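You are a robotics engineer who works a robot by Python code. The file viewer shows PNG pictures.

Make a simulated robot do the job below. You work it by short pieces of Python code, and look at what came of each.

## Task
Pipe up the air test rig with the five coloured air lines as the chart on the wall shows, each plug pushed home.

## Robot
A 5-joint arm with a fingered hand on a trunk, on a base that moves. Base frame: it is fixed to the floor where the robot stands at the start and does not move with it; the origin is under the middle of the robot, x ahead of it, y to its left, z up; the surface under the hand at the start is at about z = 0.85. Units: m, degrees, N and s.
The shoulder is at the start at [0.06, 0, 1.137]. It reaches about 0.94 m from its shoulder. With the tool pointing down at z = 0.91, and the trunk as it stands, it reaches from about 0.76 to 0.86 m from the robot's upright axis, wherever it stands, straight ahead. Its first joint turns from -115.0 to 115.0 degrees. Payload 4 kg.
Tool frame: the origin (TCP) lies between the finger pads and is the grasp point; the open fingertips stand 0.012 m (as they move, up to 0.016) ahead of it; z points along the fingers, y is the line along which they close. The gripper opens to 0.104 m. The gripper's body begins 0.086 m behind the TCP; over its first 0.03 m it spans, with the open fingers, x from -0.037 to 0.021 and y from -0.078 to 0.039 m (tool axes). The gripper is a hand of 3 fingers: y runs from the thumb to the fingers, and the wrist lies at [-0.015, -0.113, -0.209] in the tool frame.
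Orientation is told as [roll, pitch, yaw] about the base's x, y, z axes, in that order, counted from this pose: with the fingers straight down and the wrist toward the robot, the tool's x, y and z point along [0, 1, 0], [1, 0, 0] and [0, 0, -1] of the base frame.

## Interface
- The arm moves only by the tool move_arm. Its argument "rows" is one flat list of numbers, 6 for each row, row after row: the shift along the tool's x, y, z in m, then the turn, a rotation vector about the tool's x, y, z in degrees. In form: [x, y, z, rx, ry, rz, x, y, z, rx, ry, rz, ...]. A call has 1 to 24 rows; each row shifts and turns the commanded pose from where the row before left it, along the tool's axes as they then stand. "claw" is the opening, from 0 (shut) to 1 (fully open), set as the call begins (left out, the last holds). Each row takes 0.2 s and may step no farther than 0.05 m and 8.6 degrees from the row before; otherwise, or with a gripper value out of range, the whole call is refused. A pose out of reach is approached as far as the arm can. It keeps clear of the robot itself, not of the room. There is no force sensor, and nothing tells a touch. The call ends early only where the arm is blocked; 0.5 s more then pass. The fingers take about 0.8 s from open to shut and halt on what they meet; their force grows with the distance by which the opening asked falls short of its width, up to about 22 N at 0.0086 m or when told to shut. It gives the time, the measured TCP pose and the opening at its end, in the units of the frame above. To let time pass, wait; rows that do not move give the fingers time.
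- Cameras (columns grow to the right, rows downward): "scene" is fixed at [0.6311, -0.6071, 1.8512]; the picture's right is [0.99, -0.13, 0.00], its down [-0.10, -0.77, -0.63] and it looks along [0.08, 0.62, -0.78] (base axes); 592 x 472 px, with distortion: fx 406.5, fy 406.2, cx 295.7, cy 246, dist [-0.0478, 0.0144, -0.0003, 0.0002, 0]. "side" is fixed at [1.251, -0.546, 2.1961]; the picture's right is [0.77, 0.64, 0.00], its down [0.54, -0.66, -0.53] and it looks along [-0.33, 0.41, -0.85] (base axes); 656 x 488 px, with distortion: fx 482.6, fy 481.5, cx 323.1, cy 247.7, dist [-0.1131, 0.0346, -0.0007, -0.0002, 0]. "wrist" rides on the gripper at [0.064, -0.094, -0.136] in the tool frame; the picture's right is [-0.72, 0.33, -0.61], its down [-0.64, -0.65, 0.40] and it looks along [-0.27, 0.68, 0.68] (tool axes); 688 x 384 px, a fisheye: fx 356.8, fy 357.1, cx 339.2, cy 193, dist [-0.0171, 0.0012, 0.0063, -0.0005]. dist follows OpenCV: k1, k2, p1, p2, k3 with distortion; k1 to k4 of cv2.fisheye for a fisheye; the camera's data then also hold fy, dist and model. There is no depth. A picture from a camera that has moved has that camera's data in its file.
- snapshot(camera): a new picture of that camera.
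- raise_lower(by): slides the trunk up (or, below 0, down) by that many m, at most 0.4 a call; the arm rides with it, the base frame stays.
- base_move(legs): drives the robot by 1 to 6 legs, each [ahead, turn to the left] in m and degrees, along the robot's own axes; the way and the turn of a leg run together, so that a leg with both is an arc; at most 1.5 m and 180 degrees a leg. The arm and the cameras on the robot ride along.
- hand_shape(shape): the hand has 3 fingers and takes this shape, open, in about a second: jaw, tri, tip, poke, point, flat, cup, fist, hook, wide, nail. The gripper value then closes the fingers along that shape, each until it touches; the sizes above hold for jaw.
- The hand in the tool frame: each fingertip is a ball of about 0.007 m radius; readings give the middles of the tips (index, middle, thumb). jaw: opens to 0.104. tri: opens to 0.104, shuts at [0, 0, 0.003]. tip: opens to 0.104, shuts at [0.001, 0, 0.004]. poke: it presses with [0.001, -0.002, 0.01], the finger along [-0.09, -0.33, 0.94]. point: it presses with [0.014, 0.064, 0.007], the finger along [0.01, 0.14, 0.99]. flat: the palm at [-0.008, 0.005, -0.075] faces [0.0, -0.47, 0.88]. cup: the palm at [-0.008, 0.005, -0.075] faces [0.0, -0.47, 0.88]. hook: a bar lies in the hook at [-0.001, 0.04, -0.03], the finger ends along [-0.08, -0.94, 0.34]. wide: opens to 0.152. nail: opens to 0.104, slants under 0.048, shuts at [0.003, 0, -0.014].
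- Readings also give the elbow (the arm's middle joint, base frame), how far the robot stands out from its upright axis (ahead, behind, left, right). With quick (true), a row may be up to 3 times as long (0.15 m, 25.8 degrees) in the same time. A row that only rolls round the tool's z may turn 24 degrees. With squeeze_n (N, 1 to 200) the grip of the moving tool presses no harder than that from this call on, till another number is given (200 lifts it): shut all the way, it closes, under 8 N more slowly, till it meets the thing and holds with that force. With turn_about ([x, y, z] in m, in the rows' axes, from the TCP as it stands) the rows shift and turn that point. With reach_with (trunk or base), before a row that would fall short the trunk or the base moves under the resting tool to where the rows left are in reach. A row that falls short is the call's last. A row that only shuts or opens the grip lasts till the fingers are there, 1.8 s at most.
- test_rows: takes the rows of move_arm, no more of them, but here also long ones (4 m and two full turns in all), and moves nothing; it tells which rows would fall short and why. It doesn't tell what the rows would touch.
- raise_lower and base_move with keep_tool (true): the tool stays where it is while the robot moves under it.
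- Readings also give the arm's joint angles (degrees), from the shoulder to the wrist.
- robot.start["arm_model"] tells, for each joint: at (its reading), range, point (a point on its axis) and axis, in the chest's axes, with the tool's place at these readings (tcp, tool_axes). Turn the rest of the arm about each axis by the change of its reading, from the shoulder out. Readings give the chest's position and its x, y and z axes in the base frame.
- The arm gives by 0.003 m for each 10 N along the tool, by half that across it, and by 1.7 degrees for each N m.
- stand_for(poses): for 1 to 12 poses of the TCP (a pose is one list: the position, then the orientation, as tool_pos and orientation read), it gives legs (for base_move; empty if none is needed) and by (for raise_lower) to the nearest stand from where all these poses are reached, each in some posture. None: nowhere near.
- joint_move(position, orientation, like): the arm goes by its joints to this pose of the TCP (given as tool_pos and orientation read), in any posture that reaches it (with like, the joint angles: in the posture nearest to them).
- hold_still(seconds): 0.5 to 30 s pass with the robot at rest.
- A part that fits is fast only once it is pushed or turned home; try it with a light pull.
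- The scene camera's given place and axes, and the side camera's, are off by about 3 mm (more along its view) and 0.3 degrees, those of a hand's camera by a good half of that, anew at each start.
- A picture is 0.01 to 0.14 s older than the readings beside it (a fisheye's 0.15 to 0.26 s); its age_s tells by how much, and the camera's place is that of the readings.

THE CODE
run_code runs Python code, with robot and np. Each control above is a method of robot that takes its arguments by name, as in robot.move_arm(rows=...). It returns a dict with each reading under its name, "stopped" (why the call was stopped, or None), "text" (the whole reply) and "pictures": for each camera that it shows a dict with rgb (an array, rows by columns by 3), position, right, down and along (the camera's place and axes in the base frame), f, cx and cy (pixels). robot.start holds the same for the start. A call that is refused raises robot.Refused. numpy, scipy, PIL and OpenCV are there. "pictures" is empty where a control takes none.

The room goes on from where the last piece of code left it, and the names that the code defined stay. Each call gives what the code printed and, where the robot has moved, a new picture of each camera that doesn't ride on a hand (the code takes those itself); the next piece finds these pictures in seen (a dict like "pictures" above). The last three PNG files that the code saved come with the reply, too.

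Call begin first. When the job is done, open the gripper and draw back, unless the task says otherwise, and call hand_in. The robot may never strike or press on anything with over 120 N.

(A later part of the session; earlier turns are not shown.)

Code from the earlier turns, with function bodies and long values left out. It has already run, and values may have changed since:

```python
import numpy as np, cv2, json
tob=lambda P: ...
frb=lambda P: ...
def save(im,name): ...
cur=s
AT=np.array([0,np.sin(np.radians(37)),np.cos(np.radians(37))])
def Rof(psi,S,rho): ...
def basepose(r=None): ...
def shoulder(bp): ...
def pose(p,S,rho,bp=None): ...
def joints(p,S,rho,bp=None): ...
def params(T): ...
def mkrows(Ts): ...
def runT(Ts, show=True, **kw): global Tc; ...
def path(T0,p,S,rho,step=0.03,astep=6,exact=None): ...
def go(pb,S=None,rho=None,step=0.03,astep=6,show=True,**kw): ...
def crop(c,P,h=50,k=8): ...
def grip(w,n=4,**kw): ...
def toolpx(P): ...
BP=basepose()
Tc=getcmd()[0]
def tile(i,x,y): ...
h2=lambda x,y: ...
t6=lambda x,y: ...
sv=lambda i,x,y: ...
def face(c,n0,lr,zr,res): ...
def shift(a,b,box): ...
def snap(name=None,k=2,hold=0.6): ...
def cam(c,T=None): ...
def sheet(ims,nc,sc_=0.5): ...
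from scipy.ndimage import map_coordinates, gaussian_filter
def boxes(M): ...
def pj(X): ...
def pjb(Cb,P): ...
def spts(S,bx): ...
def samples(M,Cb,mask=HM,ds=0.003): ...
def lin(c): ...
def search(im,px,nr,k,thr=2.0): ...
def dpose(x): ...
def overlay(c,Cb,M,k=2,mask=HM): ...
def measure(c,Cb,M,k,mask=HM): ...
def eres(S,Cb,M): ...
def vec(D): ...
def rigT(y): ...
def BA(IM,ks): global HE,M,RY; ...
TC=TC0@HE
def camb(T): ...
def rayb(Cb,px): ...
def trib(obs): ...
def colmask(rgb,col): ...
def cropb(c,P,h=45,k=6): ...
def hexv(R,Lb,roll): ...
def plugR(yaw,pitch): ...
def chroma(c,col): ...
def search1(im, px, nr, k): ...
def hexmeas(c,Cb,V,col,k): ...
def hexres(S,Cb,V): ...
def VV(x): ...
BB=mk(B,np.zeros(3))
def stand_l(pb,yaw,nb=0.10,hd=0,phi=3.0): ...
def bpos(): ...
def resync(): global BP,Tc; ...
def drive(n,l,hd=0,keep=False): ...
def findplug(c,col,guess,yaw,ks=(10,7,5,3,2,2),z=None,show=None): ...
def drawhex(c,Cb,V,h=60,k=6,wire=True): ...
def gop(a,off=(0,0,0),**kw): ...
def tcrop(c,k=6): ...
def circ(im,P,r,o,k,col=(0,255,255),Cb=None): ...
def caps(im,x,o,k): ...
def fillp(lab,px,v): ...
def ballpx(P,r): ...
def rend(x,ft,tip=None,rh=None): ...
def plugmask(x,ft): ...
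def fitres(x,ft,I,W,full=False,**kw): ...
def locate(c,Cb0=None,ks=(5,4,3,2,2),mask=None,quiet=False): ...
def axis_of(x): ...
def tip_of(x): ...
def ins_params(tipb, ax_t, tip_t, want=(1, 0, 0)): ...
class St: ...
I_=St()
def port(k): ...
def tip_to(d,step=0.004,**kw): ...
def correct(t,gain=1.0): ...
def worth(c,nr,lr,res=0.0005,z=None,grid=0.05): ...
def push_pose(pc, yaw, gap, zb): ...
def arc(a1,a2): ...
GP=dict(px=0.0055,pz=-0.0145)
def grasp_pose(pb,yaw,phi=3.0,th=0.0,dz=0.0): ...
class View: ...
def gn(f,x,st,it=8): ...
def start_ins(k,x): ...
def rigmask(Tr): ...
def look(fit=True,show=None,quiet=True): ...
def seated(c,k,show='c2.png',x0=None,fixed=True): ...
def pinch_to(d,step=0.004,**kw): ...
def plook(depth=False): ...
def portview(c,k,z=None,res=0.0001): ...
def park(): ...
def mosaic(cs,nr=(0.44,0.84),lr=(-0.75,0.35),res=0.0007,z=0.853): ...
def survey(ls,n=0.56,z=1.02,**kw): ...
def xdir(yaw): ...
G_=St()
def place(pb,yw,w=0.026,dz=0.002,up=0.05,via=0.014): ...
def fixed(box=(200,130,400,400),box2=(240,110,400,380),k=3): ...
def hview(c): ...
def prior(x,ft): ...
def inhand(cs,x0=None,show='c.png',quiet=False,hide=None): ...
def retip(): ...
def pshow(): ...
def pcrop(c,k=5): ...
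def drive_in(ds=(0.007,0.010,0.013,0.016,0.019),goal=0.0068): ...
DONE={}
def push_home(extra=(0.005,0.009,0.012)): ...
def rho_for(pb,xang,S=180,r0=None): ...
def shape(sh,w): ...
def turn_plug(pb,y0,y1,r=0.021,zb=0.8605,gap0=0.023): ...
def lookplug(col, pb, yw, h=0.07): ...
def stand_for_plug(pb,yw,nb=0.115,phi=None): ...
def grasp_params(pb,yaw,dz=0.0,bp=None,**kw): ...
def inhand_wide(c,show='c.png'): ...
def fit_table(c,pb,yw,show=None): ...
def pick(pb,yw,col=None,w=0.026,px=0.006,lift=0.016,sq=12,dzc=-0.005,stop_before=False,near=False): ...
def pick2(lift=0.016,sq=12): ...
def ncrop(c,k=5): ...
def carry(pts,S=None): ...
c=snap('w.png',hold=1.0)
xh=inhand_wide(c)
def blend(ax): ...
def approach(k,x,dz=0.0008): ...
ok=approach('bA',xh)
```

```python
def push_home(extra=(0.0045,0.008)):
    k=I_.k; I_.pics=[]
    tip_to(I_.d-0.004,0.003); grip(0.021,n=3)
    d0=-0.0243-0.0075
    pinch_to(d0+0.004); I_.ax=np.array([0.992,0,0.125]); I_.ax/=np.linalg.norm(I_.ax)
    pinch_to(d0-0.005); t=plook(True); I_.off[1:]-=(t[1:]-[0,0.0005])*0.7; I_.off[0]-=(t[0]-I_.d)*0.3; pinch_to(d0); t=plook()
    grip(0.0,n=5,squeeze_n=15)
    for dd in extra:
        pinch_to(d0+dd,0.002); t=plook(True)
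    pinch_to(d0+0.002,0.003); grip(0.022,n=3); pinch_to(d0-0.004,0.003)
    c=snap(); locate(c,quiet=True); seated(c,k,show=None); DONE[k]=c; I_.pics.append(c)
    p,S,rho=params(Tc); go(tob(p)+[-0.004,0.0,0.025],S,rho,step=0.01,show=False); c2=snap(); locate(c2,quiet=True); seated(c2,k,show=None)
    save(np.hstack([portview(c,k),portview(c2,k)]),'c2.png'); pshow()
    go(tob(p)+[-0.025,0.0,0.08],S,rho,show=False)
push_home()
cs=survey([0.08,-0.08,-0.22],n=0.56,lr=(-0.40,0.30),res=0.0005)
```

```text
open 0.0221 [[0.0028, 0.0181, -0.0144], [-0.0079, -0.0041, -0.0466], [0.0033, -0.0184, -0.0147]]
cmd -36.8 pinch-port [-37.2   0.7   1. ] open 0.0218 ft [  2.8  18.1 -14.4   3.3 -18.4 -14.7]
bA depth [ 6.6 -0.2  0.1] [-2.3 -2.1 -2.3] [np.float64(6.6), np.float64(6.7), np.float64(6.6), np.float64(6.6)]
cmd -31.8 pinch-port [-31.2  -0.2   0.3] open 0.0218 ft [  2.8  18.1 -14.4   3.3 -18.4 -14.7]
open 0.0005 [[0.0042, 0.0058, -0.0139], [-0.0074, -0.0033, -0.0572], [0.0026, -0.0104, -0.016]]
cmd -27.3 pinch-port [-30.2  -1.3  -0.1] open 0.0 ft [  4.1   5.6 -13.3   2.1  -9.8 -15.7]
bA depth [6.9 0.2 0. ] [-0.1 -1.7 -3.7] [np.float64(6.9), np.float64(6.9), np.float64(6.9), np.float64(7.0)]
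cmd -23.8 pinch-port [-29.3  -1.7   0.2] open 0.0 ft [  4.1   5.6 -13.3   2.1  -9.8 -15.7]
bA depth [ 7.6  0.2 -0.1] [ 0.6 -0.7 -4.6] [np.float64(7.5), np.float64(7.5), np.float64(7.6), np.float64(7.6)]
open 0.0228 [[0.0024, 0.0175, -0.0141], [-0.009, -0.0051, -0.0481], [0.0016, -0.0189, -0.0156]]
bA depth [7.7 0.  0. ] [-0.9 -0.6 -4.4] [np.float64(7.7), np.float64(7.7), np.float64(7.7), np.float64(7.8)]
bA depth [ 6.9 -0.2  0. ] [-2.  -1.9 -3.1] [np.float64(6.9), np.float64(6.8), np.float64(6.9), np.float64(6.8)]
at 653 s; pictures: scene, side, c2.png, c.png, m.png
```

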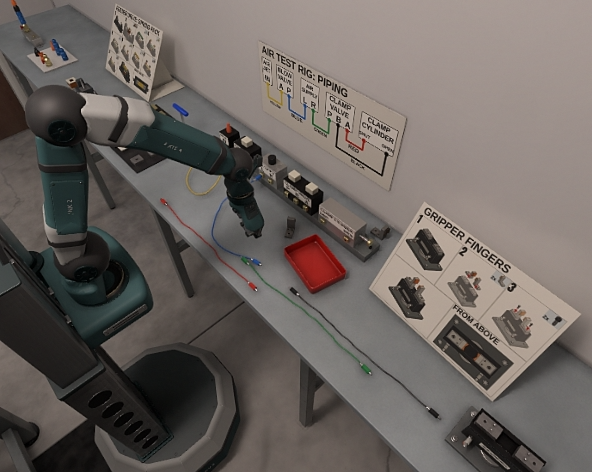

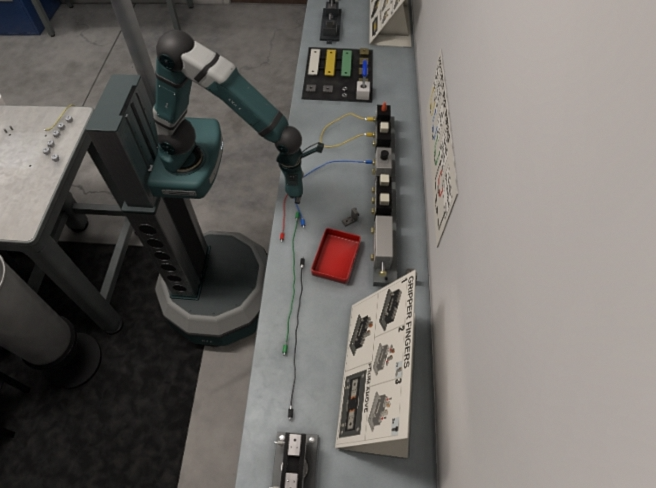

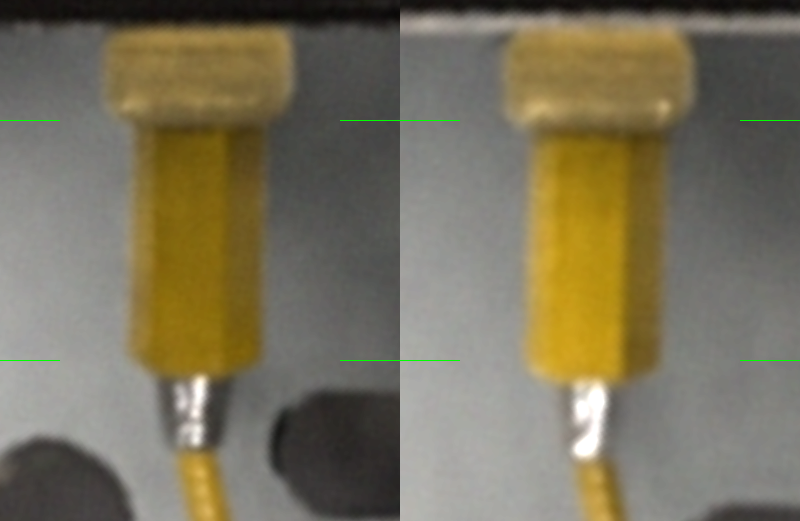

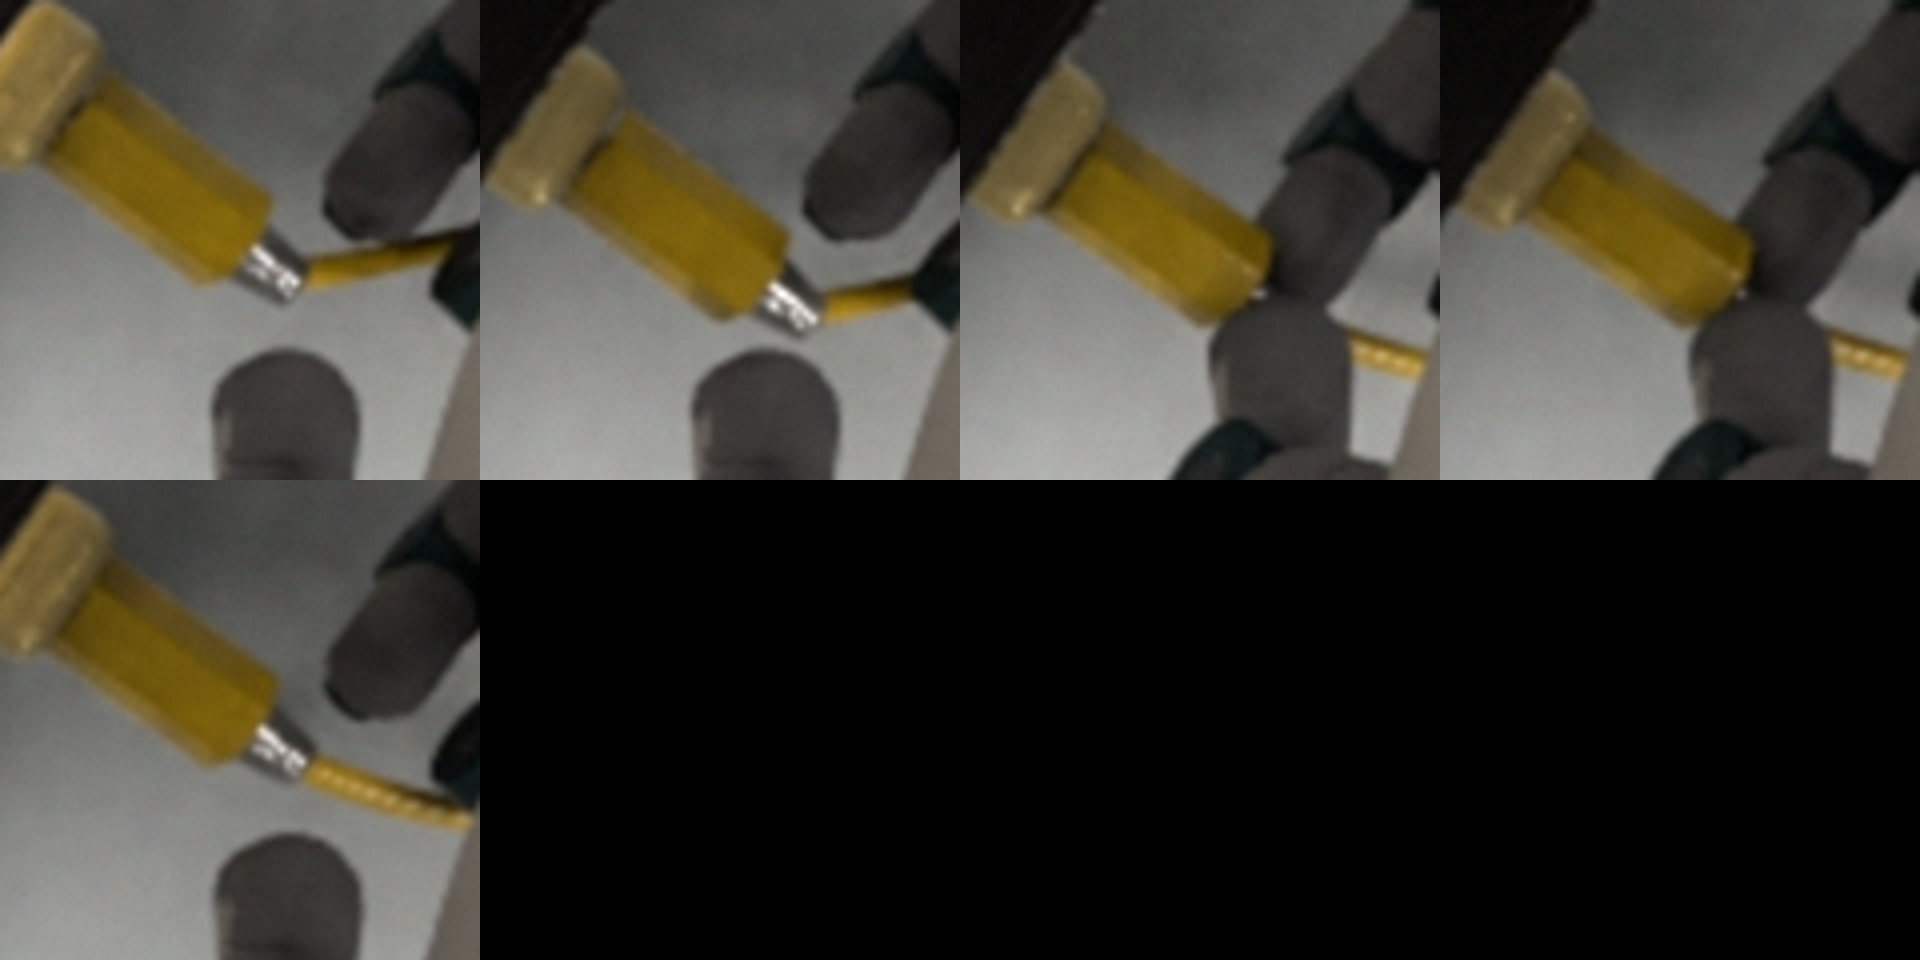

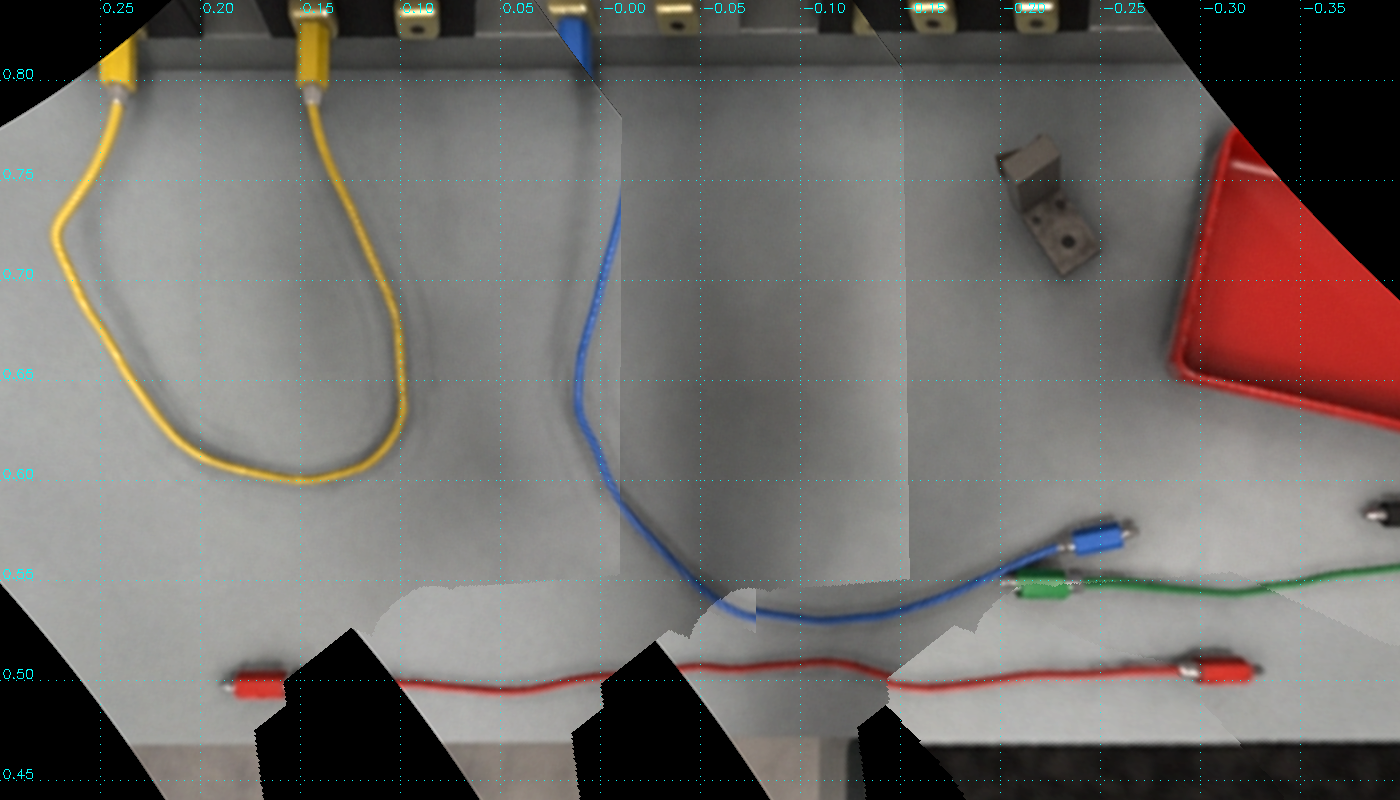

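```python
pb,yw=findplug(cs[2],'blue',[0.571,-0.249],-79); pb,yw,_=fit_table(cs[2],pb,yw,'c.png'); print(pb,yw)
def mkbp(n,l,hd=0,z=None): return np.r_[frb([n,l,0])[:2],35.4+hd,BP[3] if z is None else z]
for phi in (-5,-6,-8,-10):
    lb=stand_for_plug(pb,yw,0.122,phi); print(phi,lb,joints(frb([0.787,0.089,0.895]),183.7,115,mkbp(0.122,lb)))
```

```text
plug blue [ 0.5711 -0.2483] -78.7 res 0.14 35
[ 0.5715 -0.2481] -78.36371825793319
-5 -0.2658629975810399 (array([-28.2986,  74.3156,  32.0364,  77.348 , 115.    ]), np.float64(0.687573126346178))
-6 -0.2578469979769931 (array([-27.7184,  72.5148,  35.5637,  75.6215, 115.    ]), np.float64(0.6835492100140259))
-8 -0.24209902132774028 (array([-26.5598,  69.6604,  41.1545,  72.8851, 115.    ]), np.float64(0.675847060880708))
-10 -0.22673536021641133 (array([-25.4056,  67.3978,  45.5856,  70.7166, 115.    ]), np.float64(0.6685995446117774))
at 653 s; pictures: c.png
```

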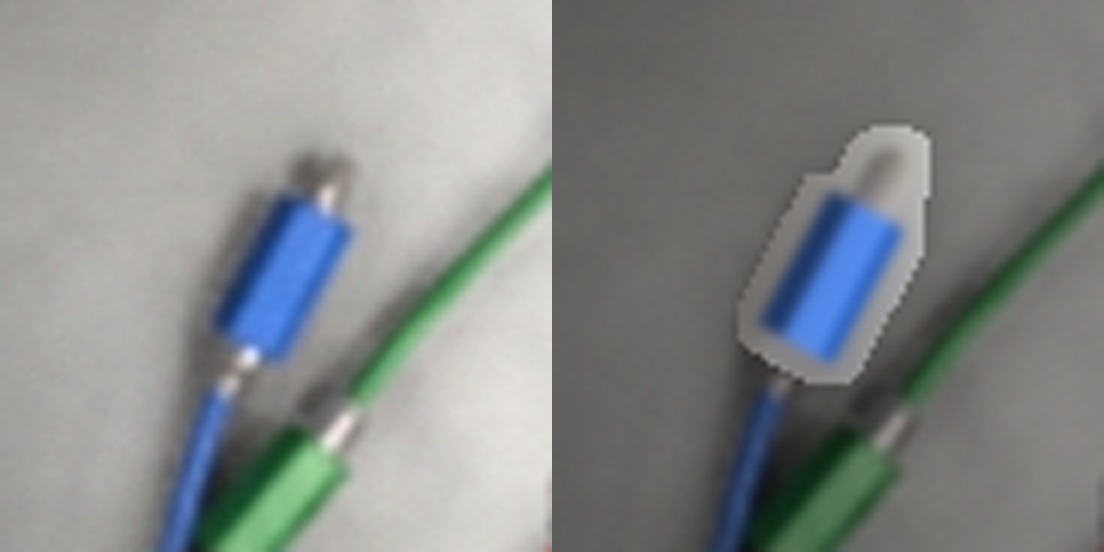

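```python
import inspect
print(pb,yw)
park(); drive(0.122,-0.25); print(bpos())
go([0.60,-0.25,1.05],190,120)
c=snap(); save(c['rgb'] if 'rgb' in c else c['im'],'c.png')
```

```text
[ 0.5715 -0.2481] -78.36371825793319
t 666.8 tcp(b) [ 0.5618 -0.2303  1.1189] ori [-0.1, 21.9, 35.3] q [  2.3  -3.7 119.6  48.7  -0.2] open 0.0228 base(b) [ 0.1185 -0.2465] 2.4 chz 1.1378  
[ 0.1185 -0.2465  2.4   ]
t 672.8 tcp(b) [ 0.6006 -0.2514  1.0513] ori [-10.5, 31.4, -94.5] q [  6.1  13.2 111.3  65.6 119.9] open 0.0228 base(b) [ 0.1185 -0.2465] 2.3 chz 1.1378
at 673 s; pictures: scene, side, c.png
```

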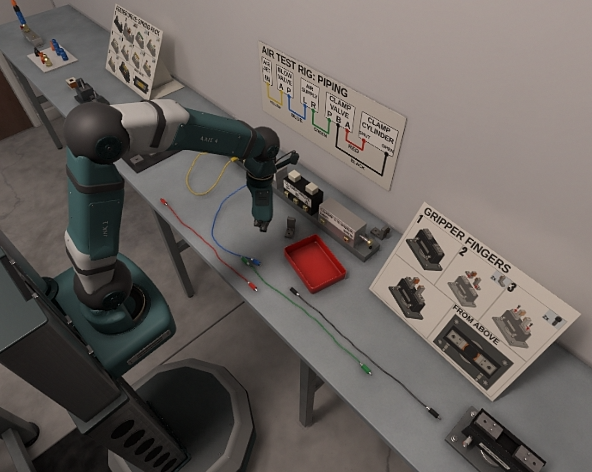

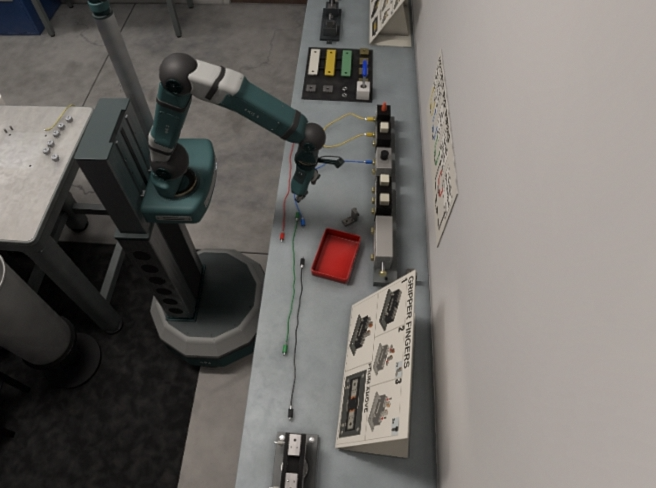

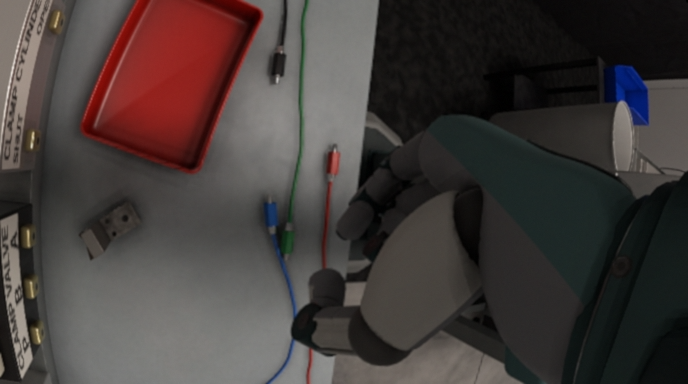

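```python
GP['px']=0.0055; a,phi=grasp_params(pb,yw); print(phi,a,joints(*a))
print(joints(frb([0.775,0.0891,0.9033]),178,rho_for([0.775,0.0891,0.9033],0)))
pick(pb,yw,'blue',w=0.019,px=0.0055,stop_before=True)
save(G_.pics[-1]['rgb'],'c.png')
```

```text
-7.766523496781856 (array([0.6042, 0.1339, 0.8454]), np.float64(217.6919354054452), np.float64(167.2308977337307)) (array([  0.9306,  49.3852,  97.7909,  70.5158, 167.2309]), np.float64(0.5122852247573321))
(array([-24.7181,  61.0532,  57.1247,  59.822 , 117.1181]), np.float64(0.6450693296360998))
phi -7.8 joints [  1.  49.  98.  71. 167.]
plug blue [ 0.5689 -0.2457] -78.7 res 0.14 72
phi -9.1
near fit [ 2.2 -0.6] -2.3 off [ 1.2 -1.4 -0.2]
at 681 s; pictures: scene, side, c2.png, c.png
```

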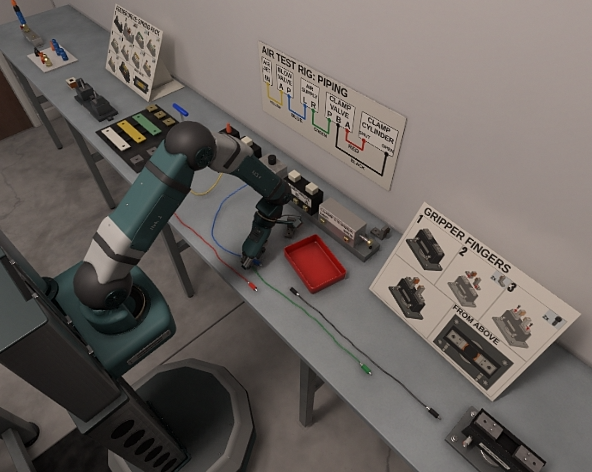

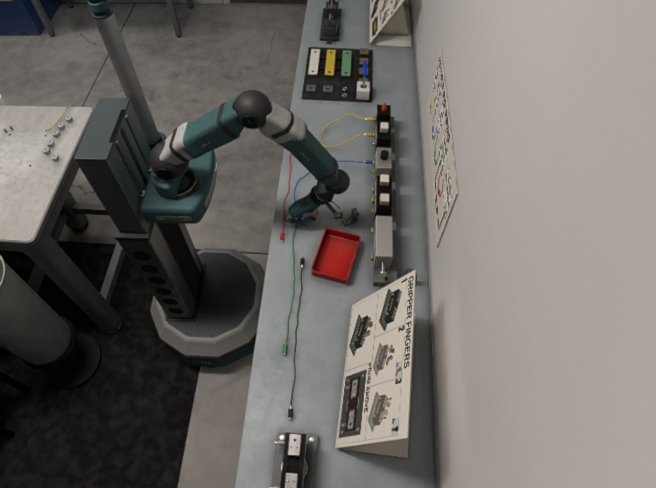

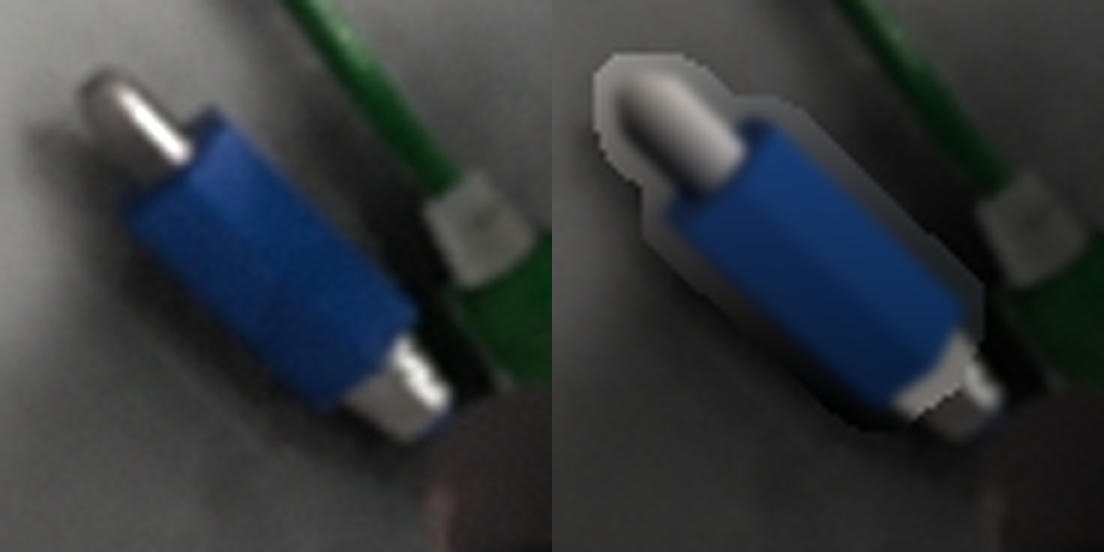

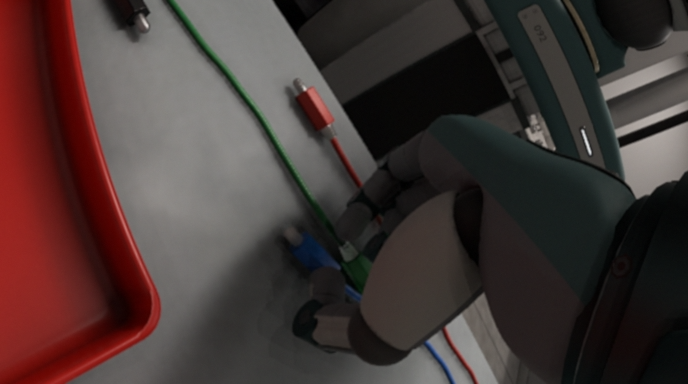

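```python
a,off=G_.a,G_.off
gop(a,off+[0,0,G_.dzc],step=0.004,show=False); c=snap(); G_.pics.append(c); print('ball z',(BB@c['Tm']@np.c_[c['ft'],np.ones(3)].T)[:3,[0,2]])
print('plug in tool',(fit_table(c,G_.pb,G_.yw)[2]*1e3).round(1), c['ft'])
save(sheet([ncrop(c) for c in G_.pics],3,1.0),'c.png')
```

```text
ball z [[ 0.5524  0.5872]
 [-0.2484 -0.2403]
 [ 0.86    0.8612]]
plug in tool [  6.9   0.5 -10.3] [[ 0.0027  0.0178 -0.0141]
 [-0.0097 -0.0038 -0.0467]
 [ 0.0023 -0.0179 -0.0155]]
at 683 s; pictures: scene, side, c.png
```

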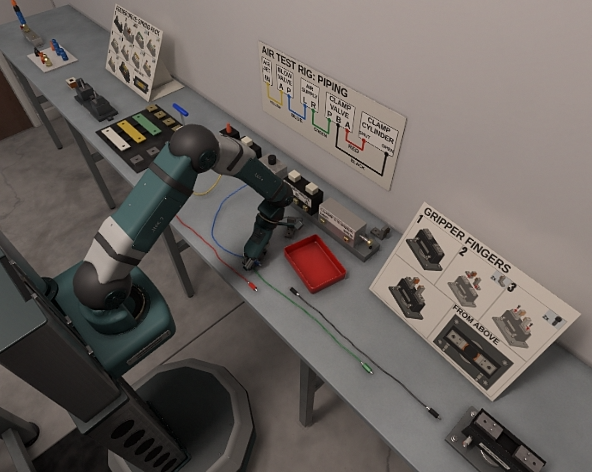

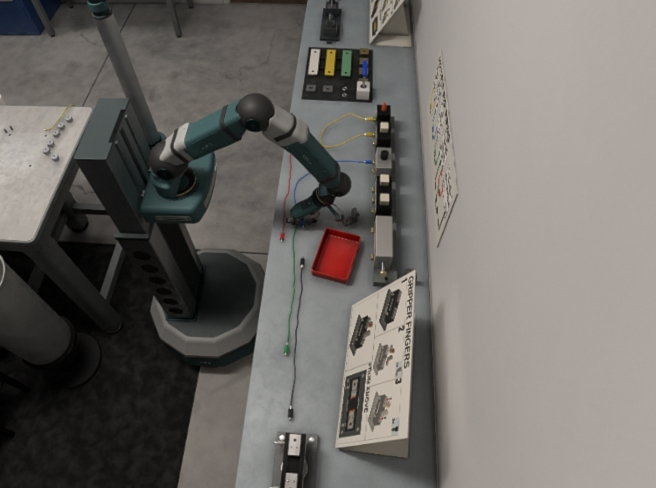

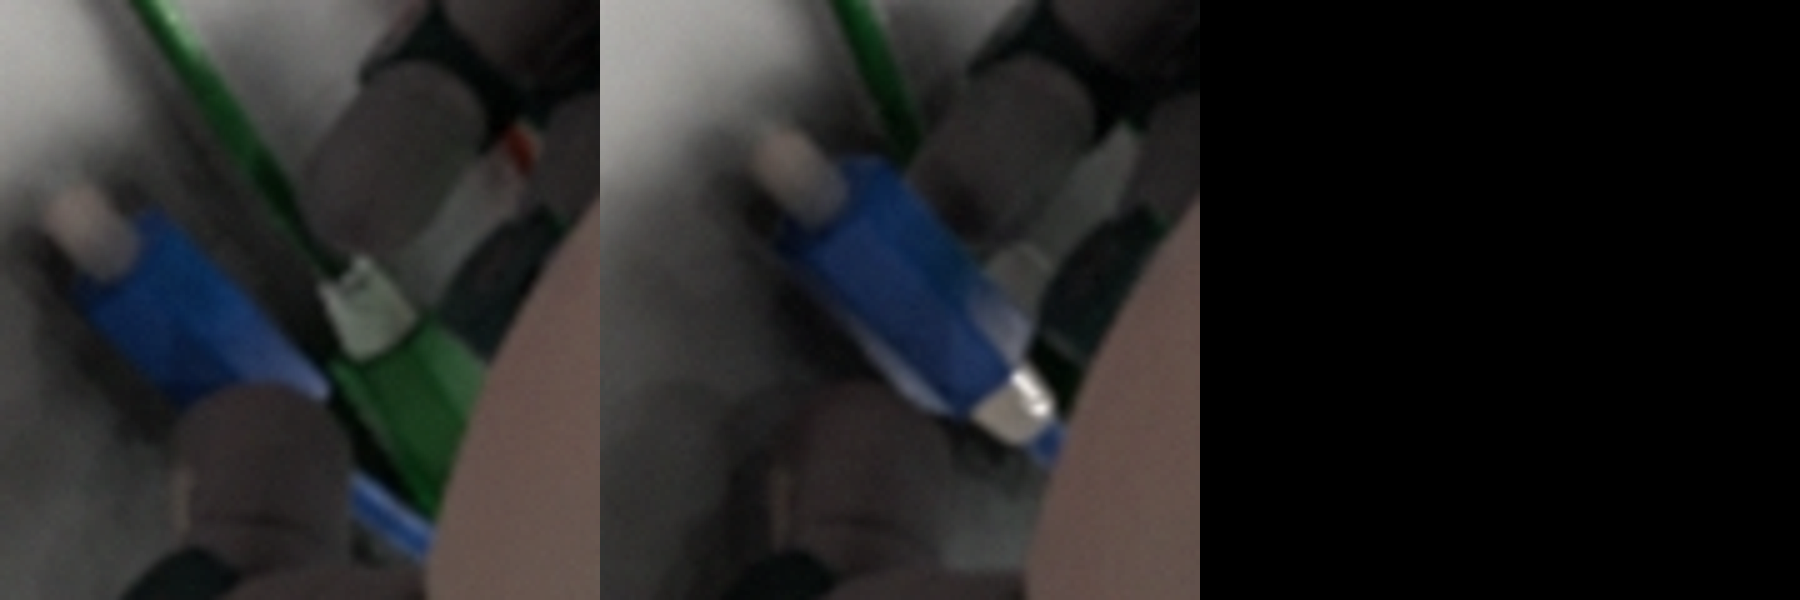

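```python
grip(0.0,n=5,squeeze_n=5); G_.pics.append(snap())
gop(a,off+[0,0,0.016],step=0.008,show=False); grip(0.0,n=3,squeeze_n=12); G_.pics.append(snap())
save(sheet([ncrop(c) for c in G_.pics[-3:]],3,1.0),'c.png')
```

```text
open 0.0183 [[0.0028, 0.0167, -0.0166], [-0.0097, -0.0027, -0.0572], [0.0027, -0.0107, -0.0172]]
open 0.0 [[0.0046, 0.0045, -0.0148], [-0.0091, -0.0031, -0.0511], [0.0008, -0.0059, -0.0148]]
at 689 s; pictures: scene, side, c.png
```

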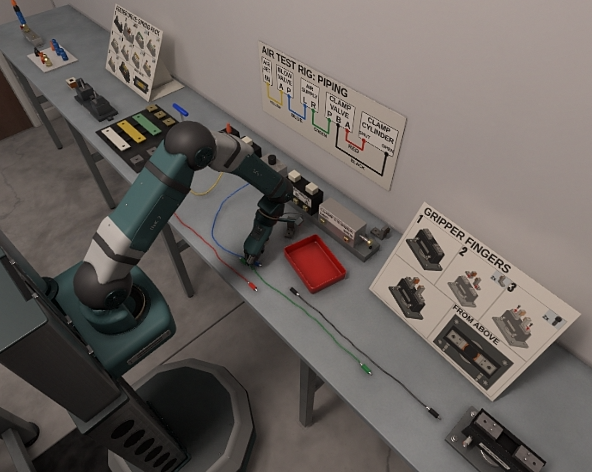

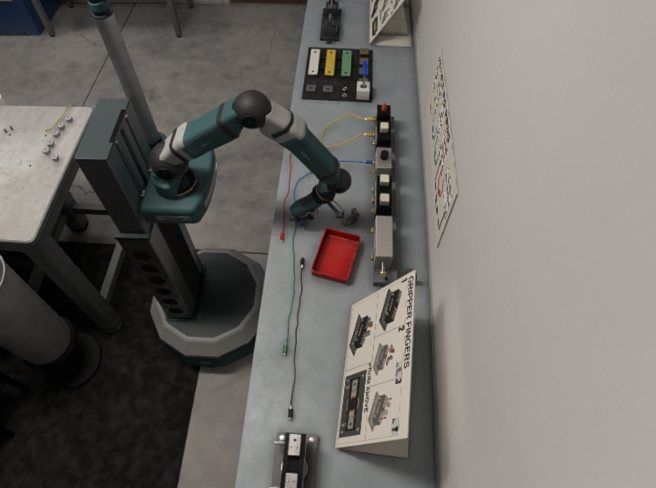

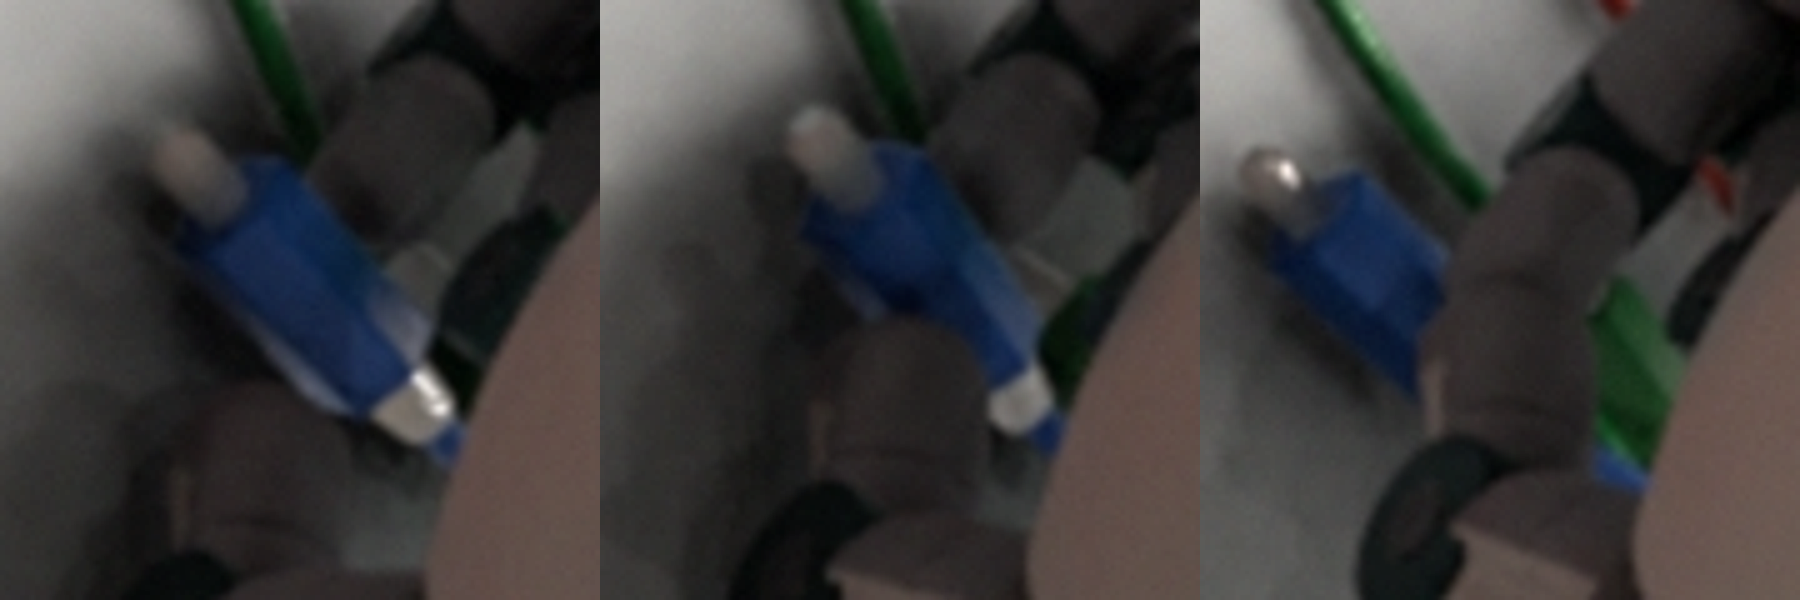

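```python
gop(a,off+[0,0,0.03],show=False); grip(0.019,squeeze_n=200)
gop(a,-xdir(yw)*0.02+[0,0,0.035],show=False); c=snap('w.png'); pb,yw=findplug(c,'blue',G_.pb,G_.yw); pb,yw,_=fit_table(c,pb,yw); print(pb,yw)
```

```text
open 0.0186 [[0.0018, 0.0167, -0.0128], [-0.0082, -0.0042, -0.0471], [0.0022, -0.0172, -0.014]]
plug blue [ 0.5656 -0.2503] -75.7 res 0.07 43
[ 0.5665 -0.2504] -76.59448695203427
at 693 s; pictures: scene, side, w.png
```

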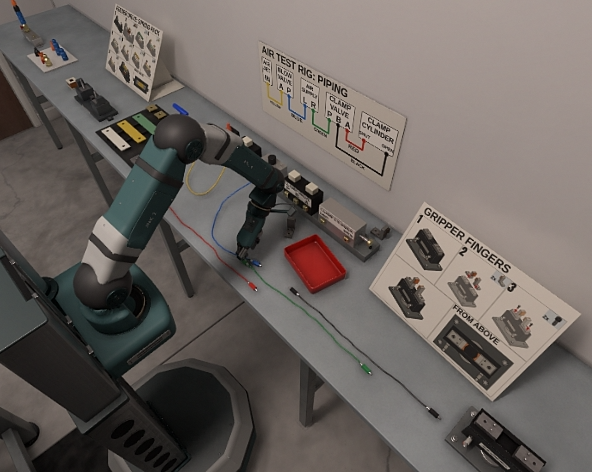

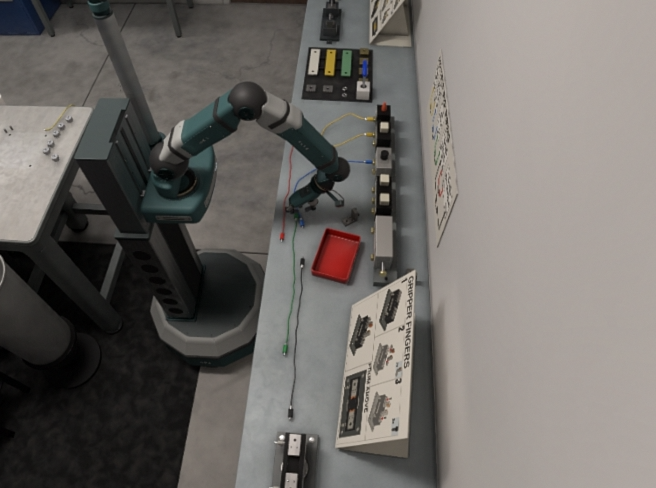

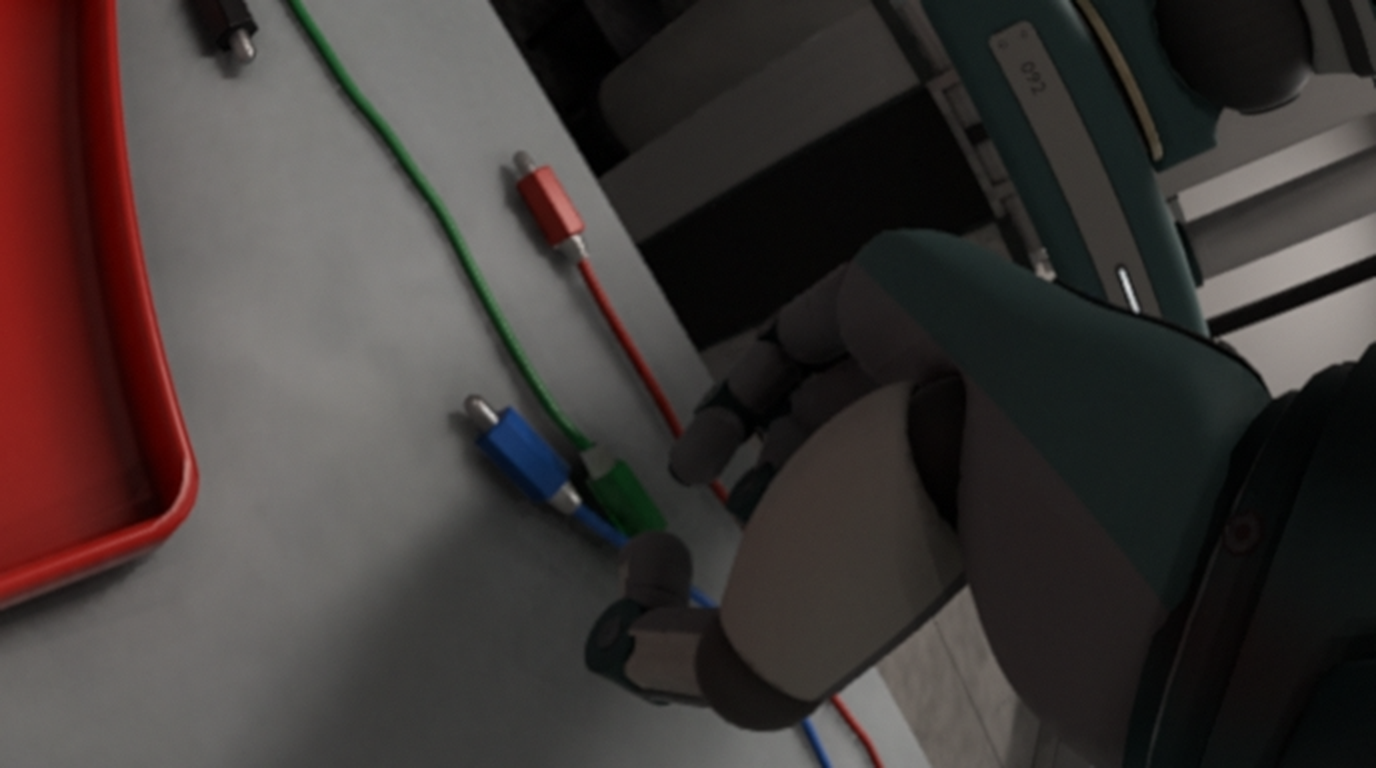

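```python
im=mosaic([c],nr=(0.47,0.63),lr=(-0.42,-0.17),res=0.0002,z=0.853); save(im,'m.png')
def hosepts(c,col,ls,n0,n1,z=0.8525):
    Cb=BB@c['Tm']@TC; ch=chroma(c,col); out=[]
    for l in ls:
        n=np.arange(n0,n1,0.0002); P=np.c_[n,np.full_like(n,l),np.full_like(n,z)]; px=pjb(Cb,P); v=map_coordinates(ch,px.T[::-1],order=1,mode='nearest'); v=np.clip(v-(v.max()+np.median(v))/2,0,None); out.append([(v*n).sum()/v.sum(),l])
    return np.array(out)
print(hosepts(c,'green',np.arange(-0.26,-0.38,-0.01),0.52,0.58))
```

```text
[[ 0.5583 -0.26  ]
 [ 0.5463 -0.27  ]
 [ 0.5461 -0.28  ]
 [ 0.5456 -0.29  ]
 [ 0.545  -0.3   ]
 [ 0.5444 -0.31  ]
 [ 0.5441 -0.32  ]
 [ 0.5454 -0.33  ]
 [ 0.5466 -0.34  ]
 [ 0.548  -0.35  ]
 [ 0.5505 -0.36  ]
 [ 0.5524 -0.37  ]]
at 693 s; pictures: m.png
```

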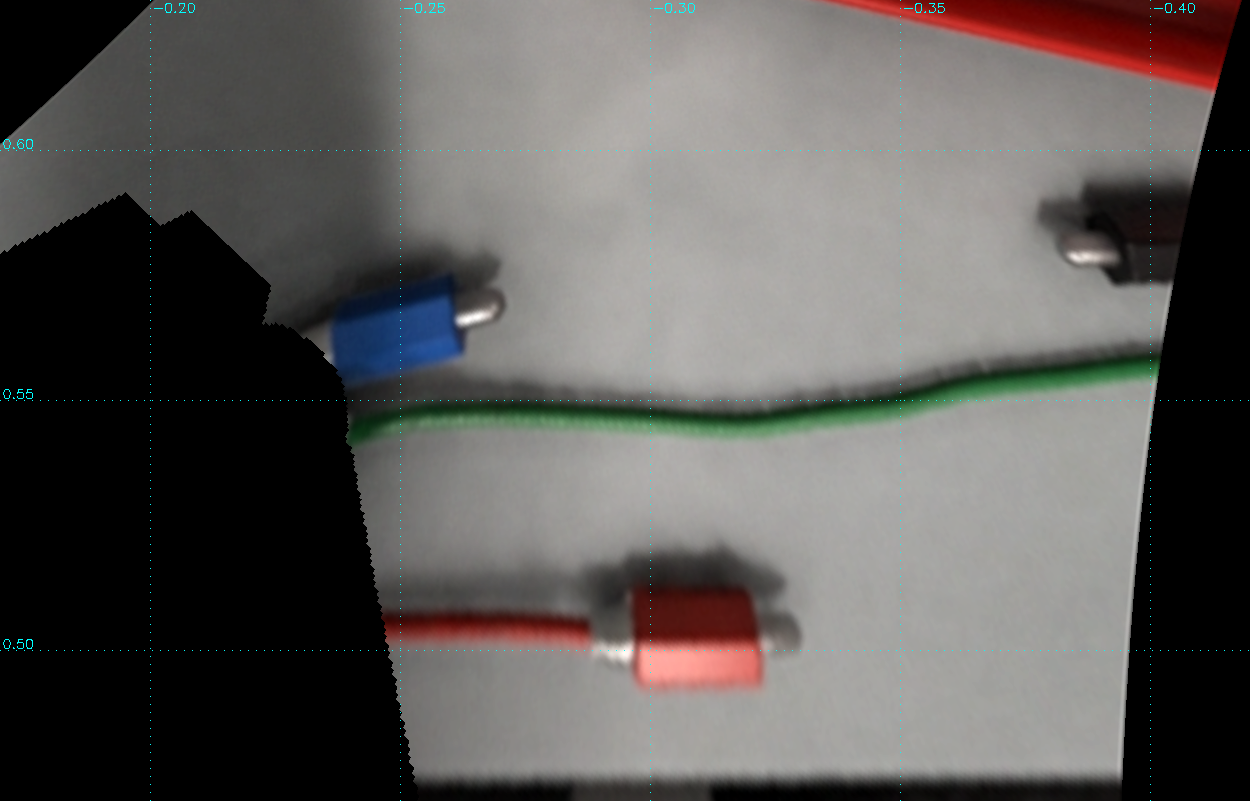

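```python
GP['px']=0.0025; ah,phi=grasp_params(np.array([0.5456,-0.289]),-82); print(phi,joints(*ah))
grip(0.014,squeeze_n=200)
gop(ah,[0,0,0.035],show=False); gop(ah,[0,0,0.009],step=0.008,show=False); c=snap(); offh=tob(Tc[:3,3]-c['Tm'][:3,3]); offh[2]=0; print(offh); ps=[c]
gop(ah,offh+[0,0,-0.005],step=0.004,show=False); c=snap(); ps.append(c); print('ball',(BB@c['Tm']@np.c_[c['ft'],np.ones(3)].T)[:3,[0,2]])
grip(0.0,n=5,squeeze_n=4)
gop(ah,offh+[0,0,0.004],step=0.003,show=False); ps.append(snap()); print(cur['opening'],cur['fingertips'])
save(sheet([ncrop(c) for c in ps],3,1.0),'c.png')
```

```text
-10.498830662054981 (array([  7.9936,  47.3514, 102.6959,  68.2074, 162.8847]), np.float64(0.4915385609634886))
open 0.0139 [[0.0034, 0.0139, -0.0139], [-0.0082, -0.0042, -0.0471], [0.002, -0.0152, -0.0154]]
[-0.0011 -0.0018  0.    ]
ball [[ 0.5311  0.5599]
 [-0.2891 -0.2862]
 [ 0.8592  0.8599]]
open 0.0 [[0.0041, 0.0057, -0.014], [-0.009, -0.0033, -0.0482], [0.0033, -0.0076, -0.0144]]
0.0 [[0.0041, 0.0057, -0.014], [-0.0092, -0.0035, -0.054], [0.0032, -0.0093, -0.0146]]
at 702 s; pictures: scene, side, c.png
```

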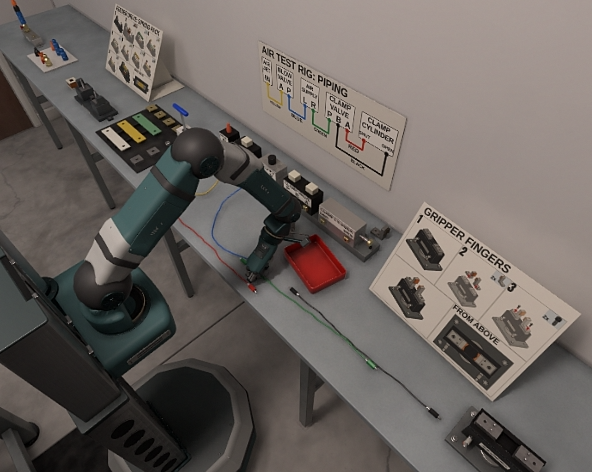

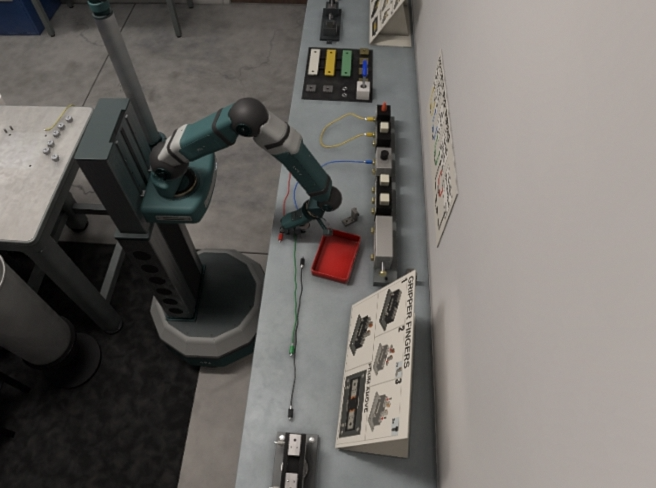

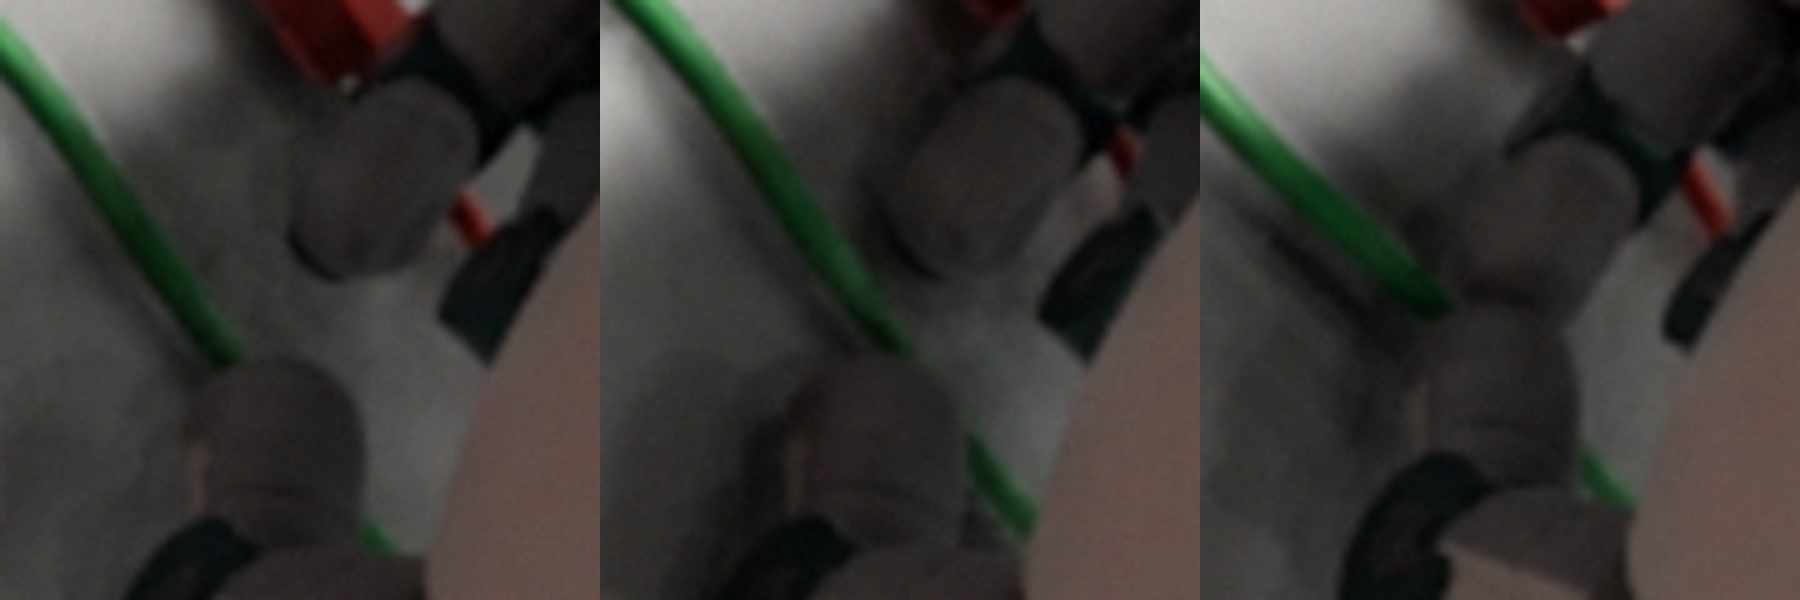

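```python
p0=tob(ah[0])+offh+[0,0,0.004]
go(p0+[-0.002,-0.02,0],ah[1],ah[2]+5,step=0.007,astep=2,show=False)
go(p0+[-0.006,-0.072,0],ah[1],ah[2]+3,step=0.008,astep=2,show=False)
go(p0+[-0.006,-0.072,-0.003],step=0.008,show=False); grip(0.016,squeeze_n=200)
go(p0+[-0.006,-0.072,0.04],step=0.012,show=False)
go([0.56,-0.23,0.94],show=False); c=snap('w.png')
```

```text
open 0.0167 [[0.0032, 0.0159, -0.0145], [-0.0081, -0.0042, -0.0474], [0.0033, -0.016, -0.0151]]
at 712 s; pictures: scene, side, w.png
```

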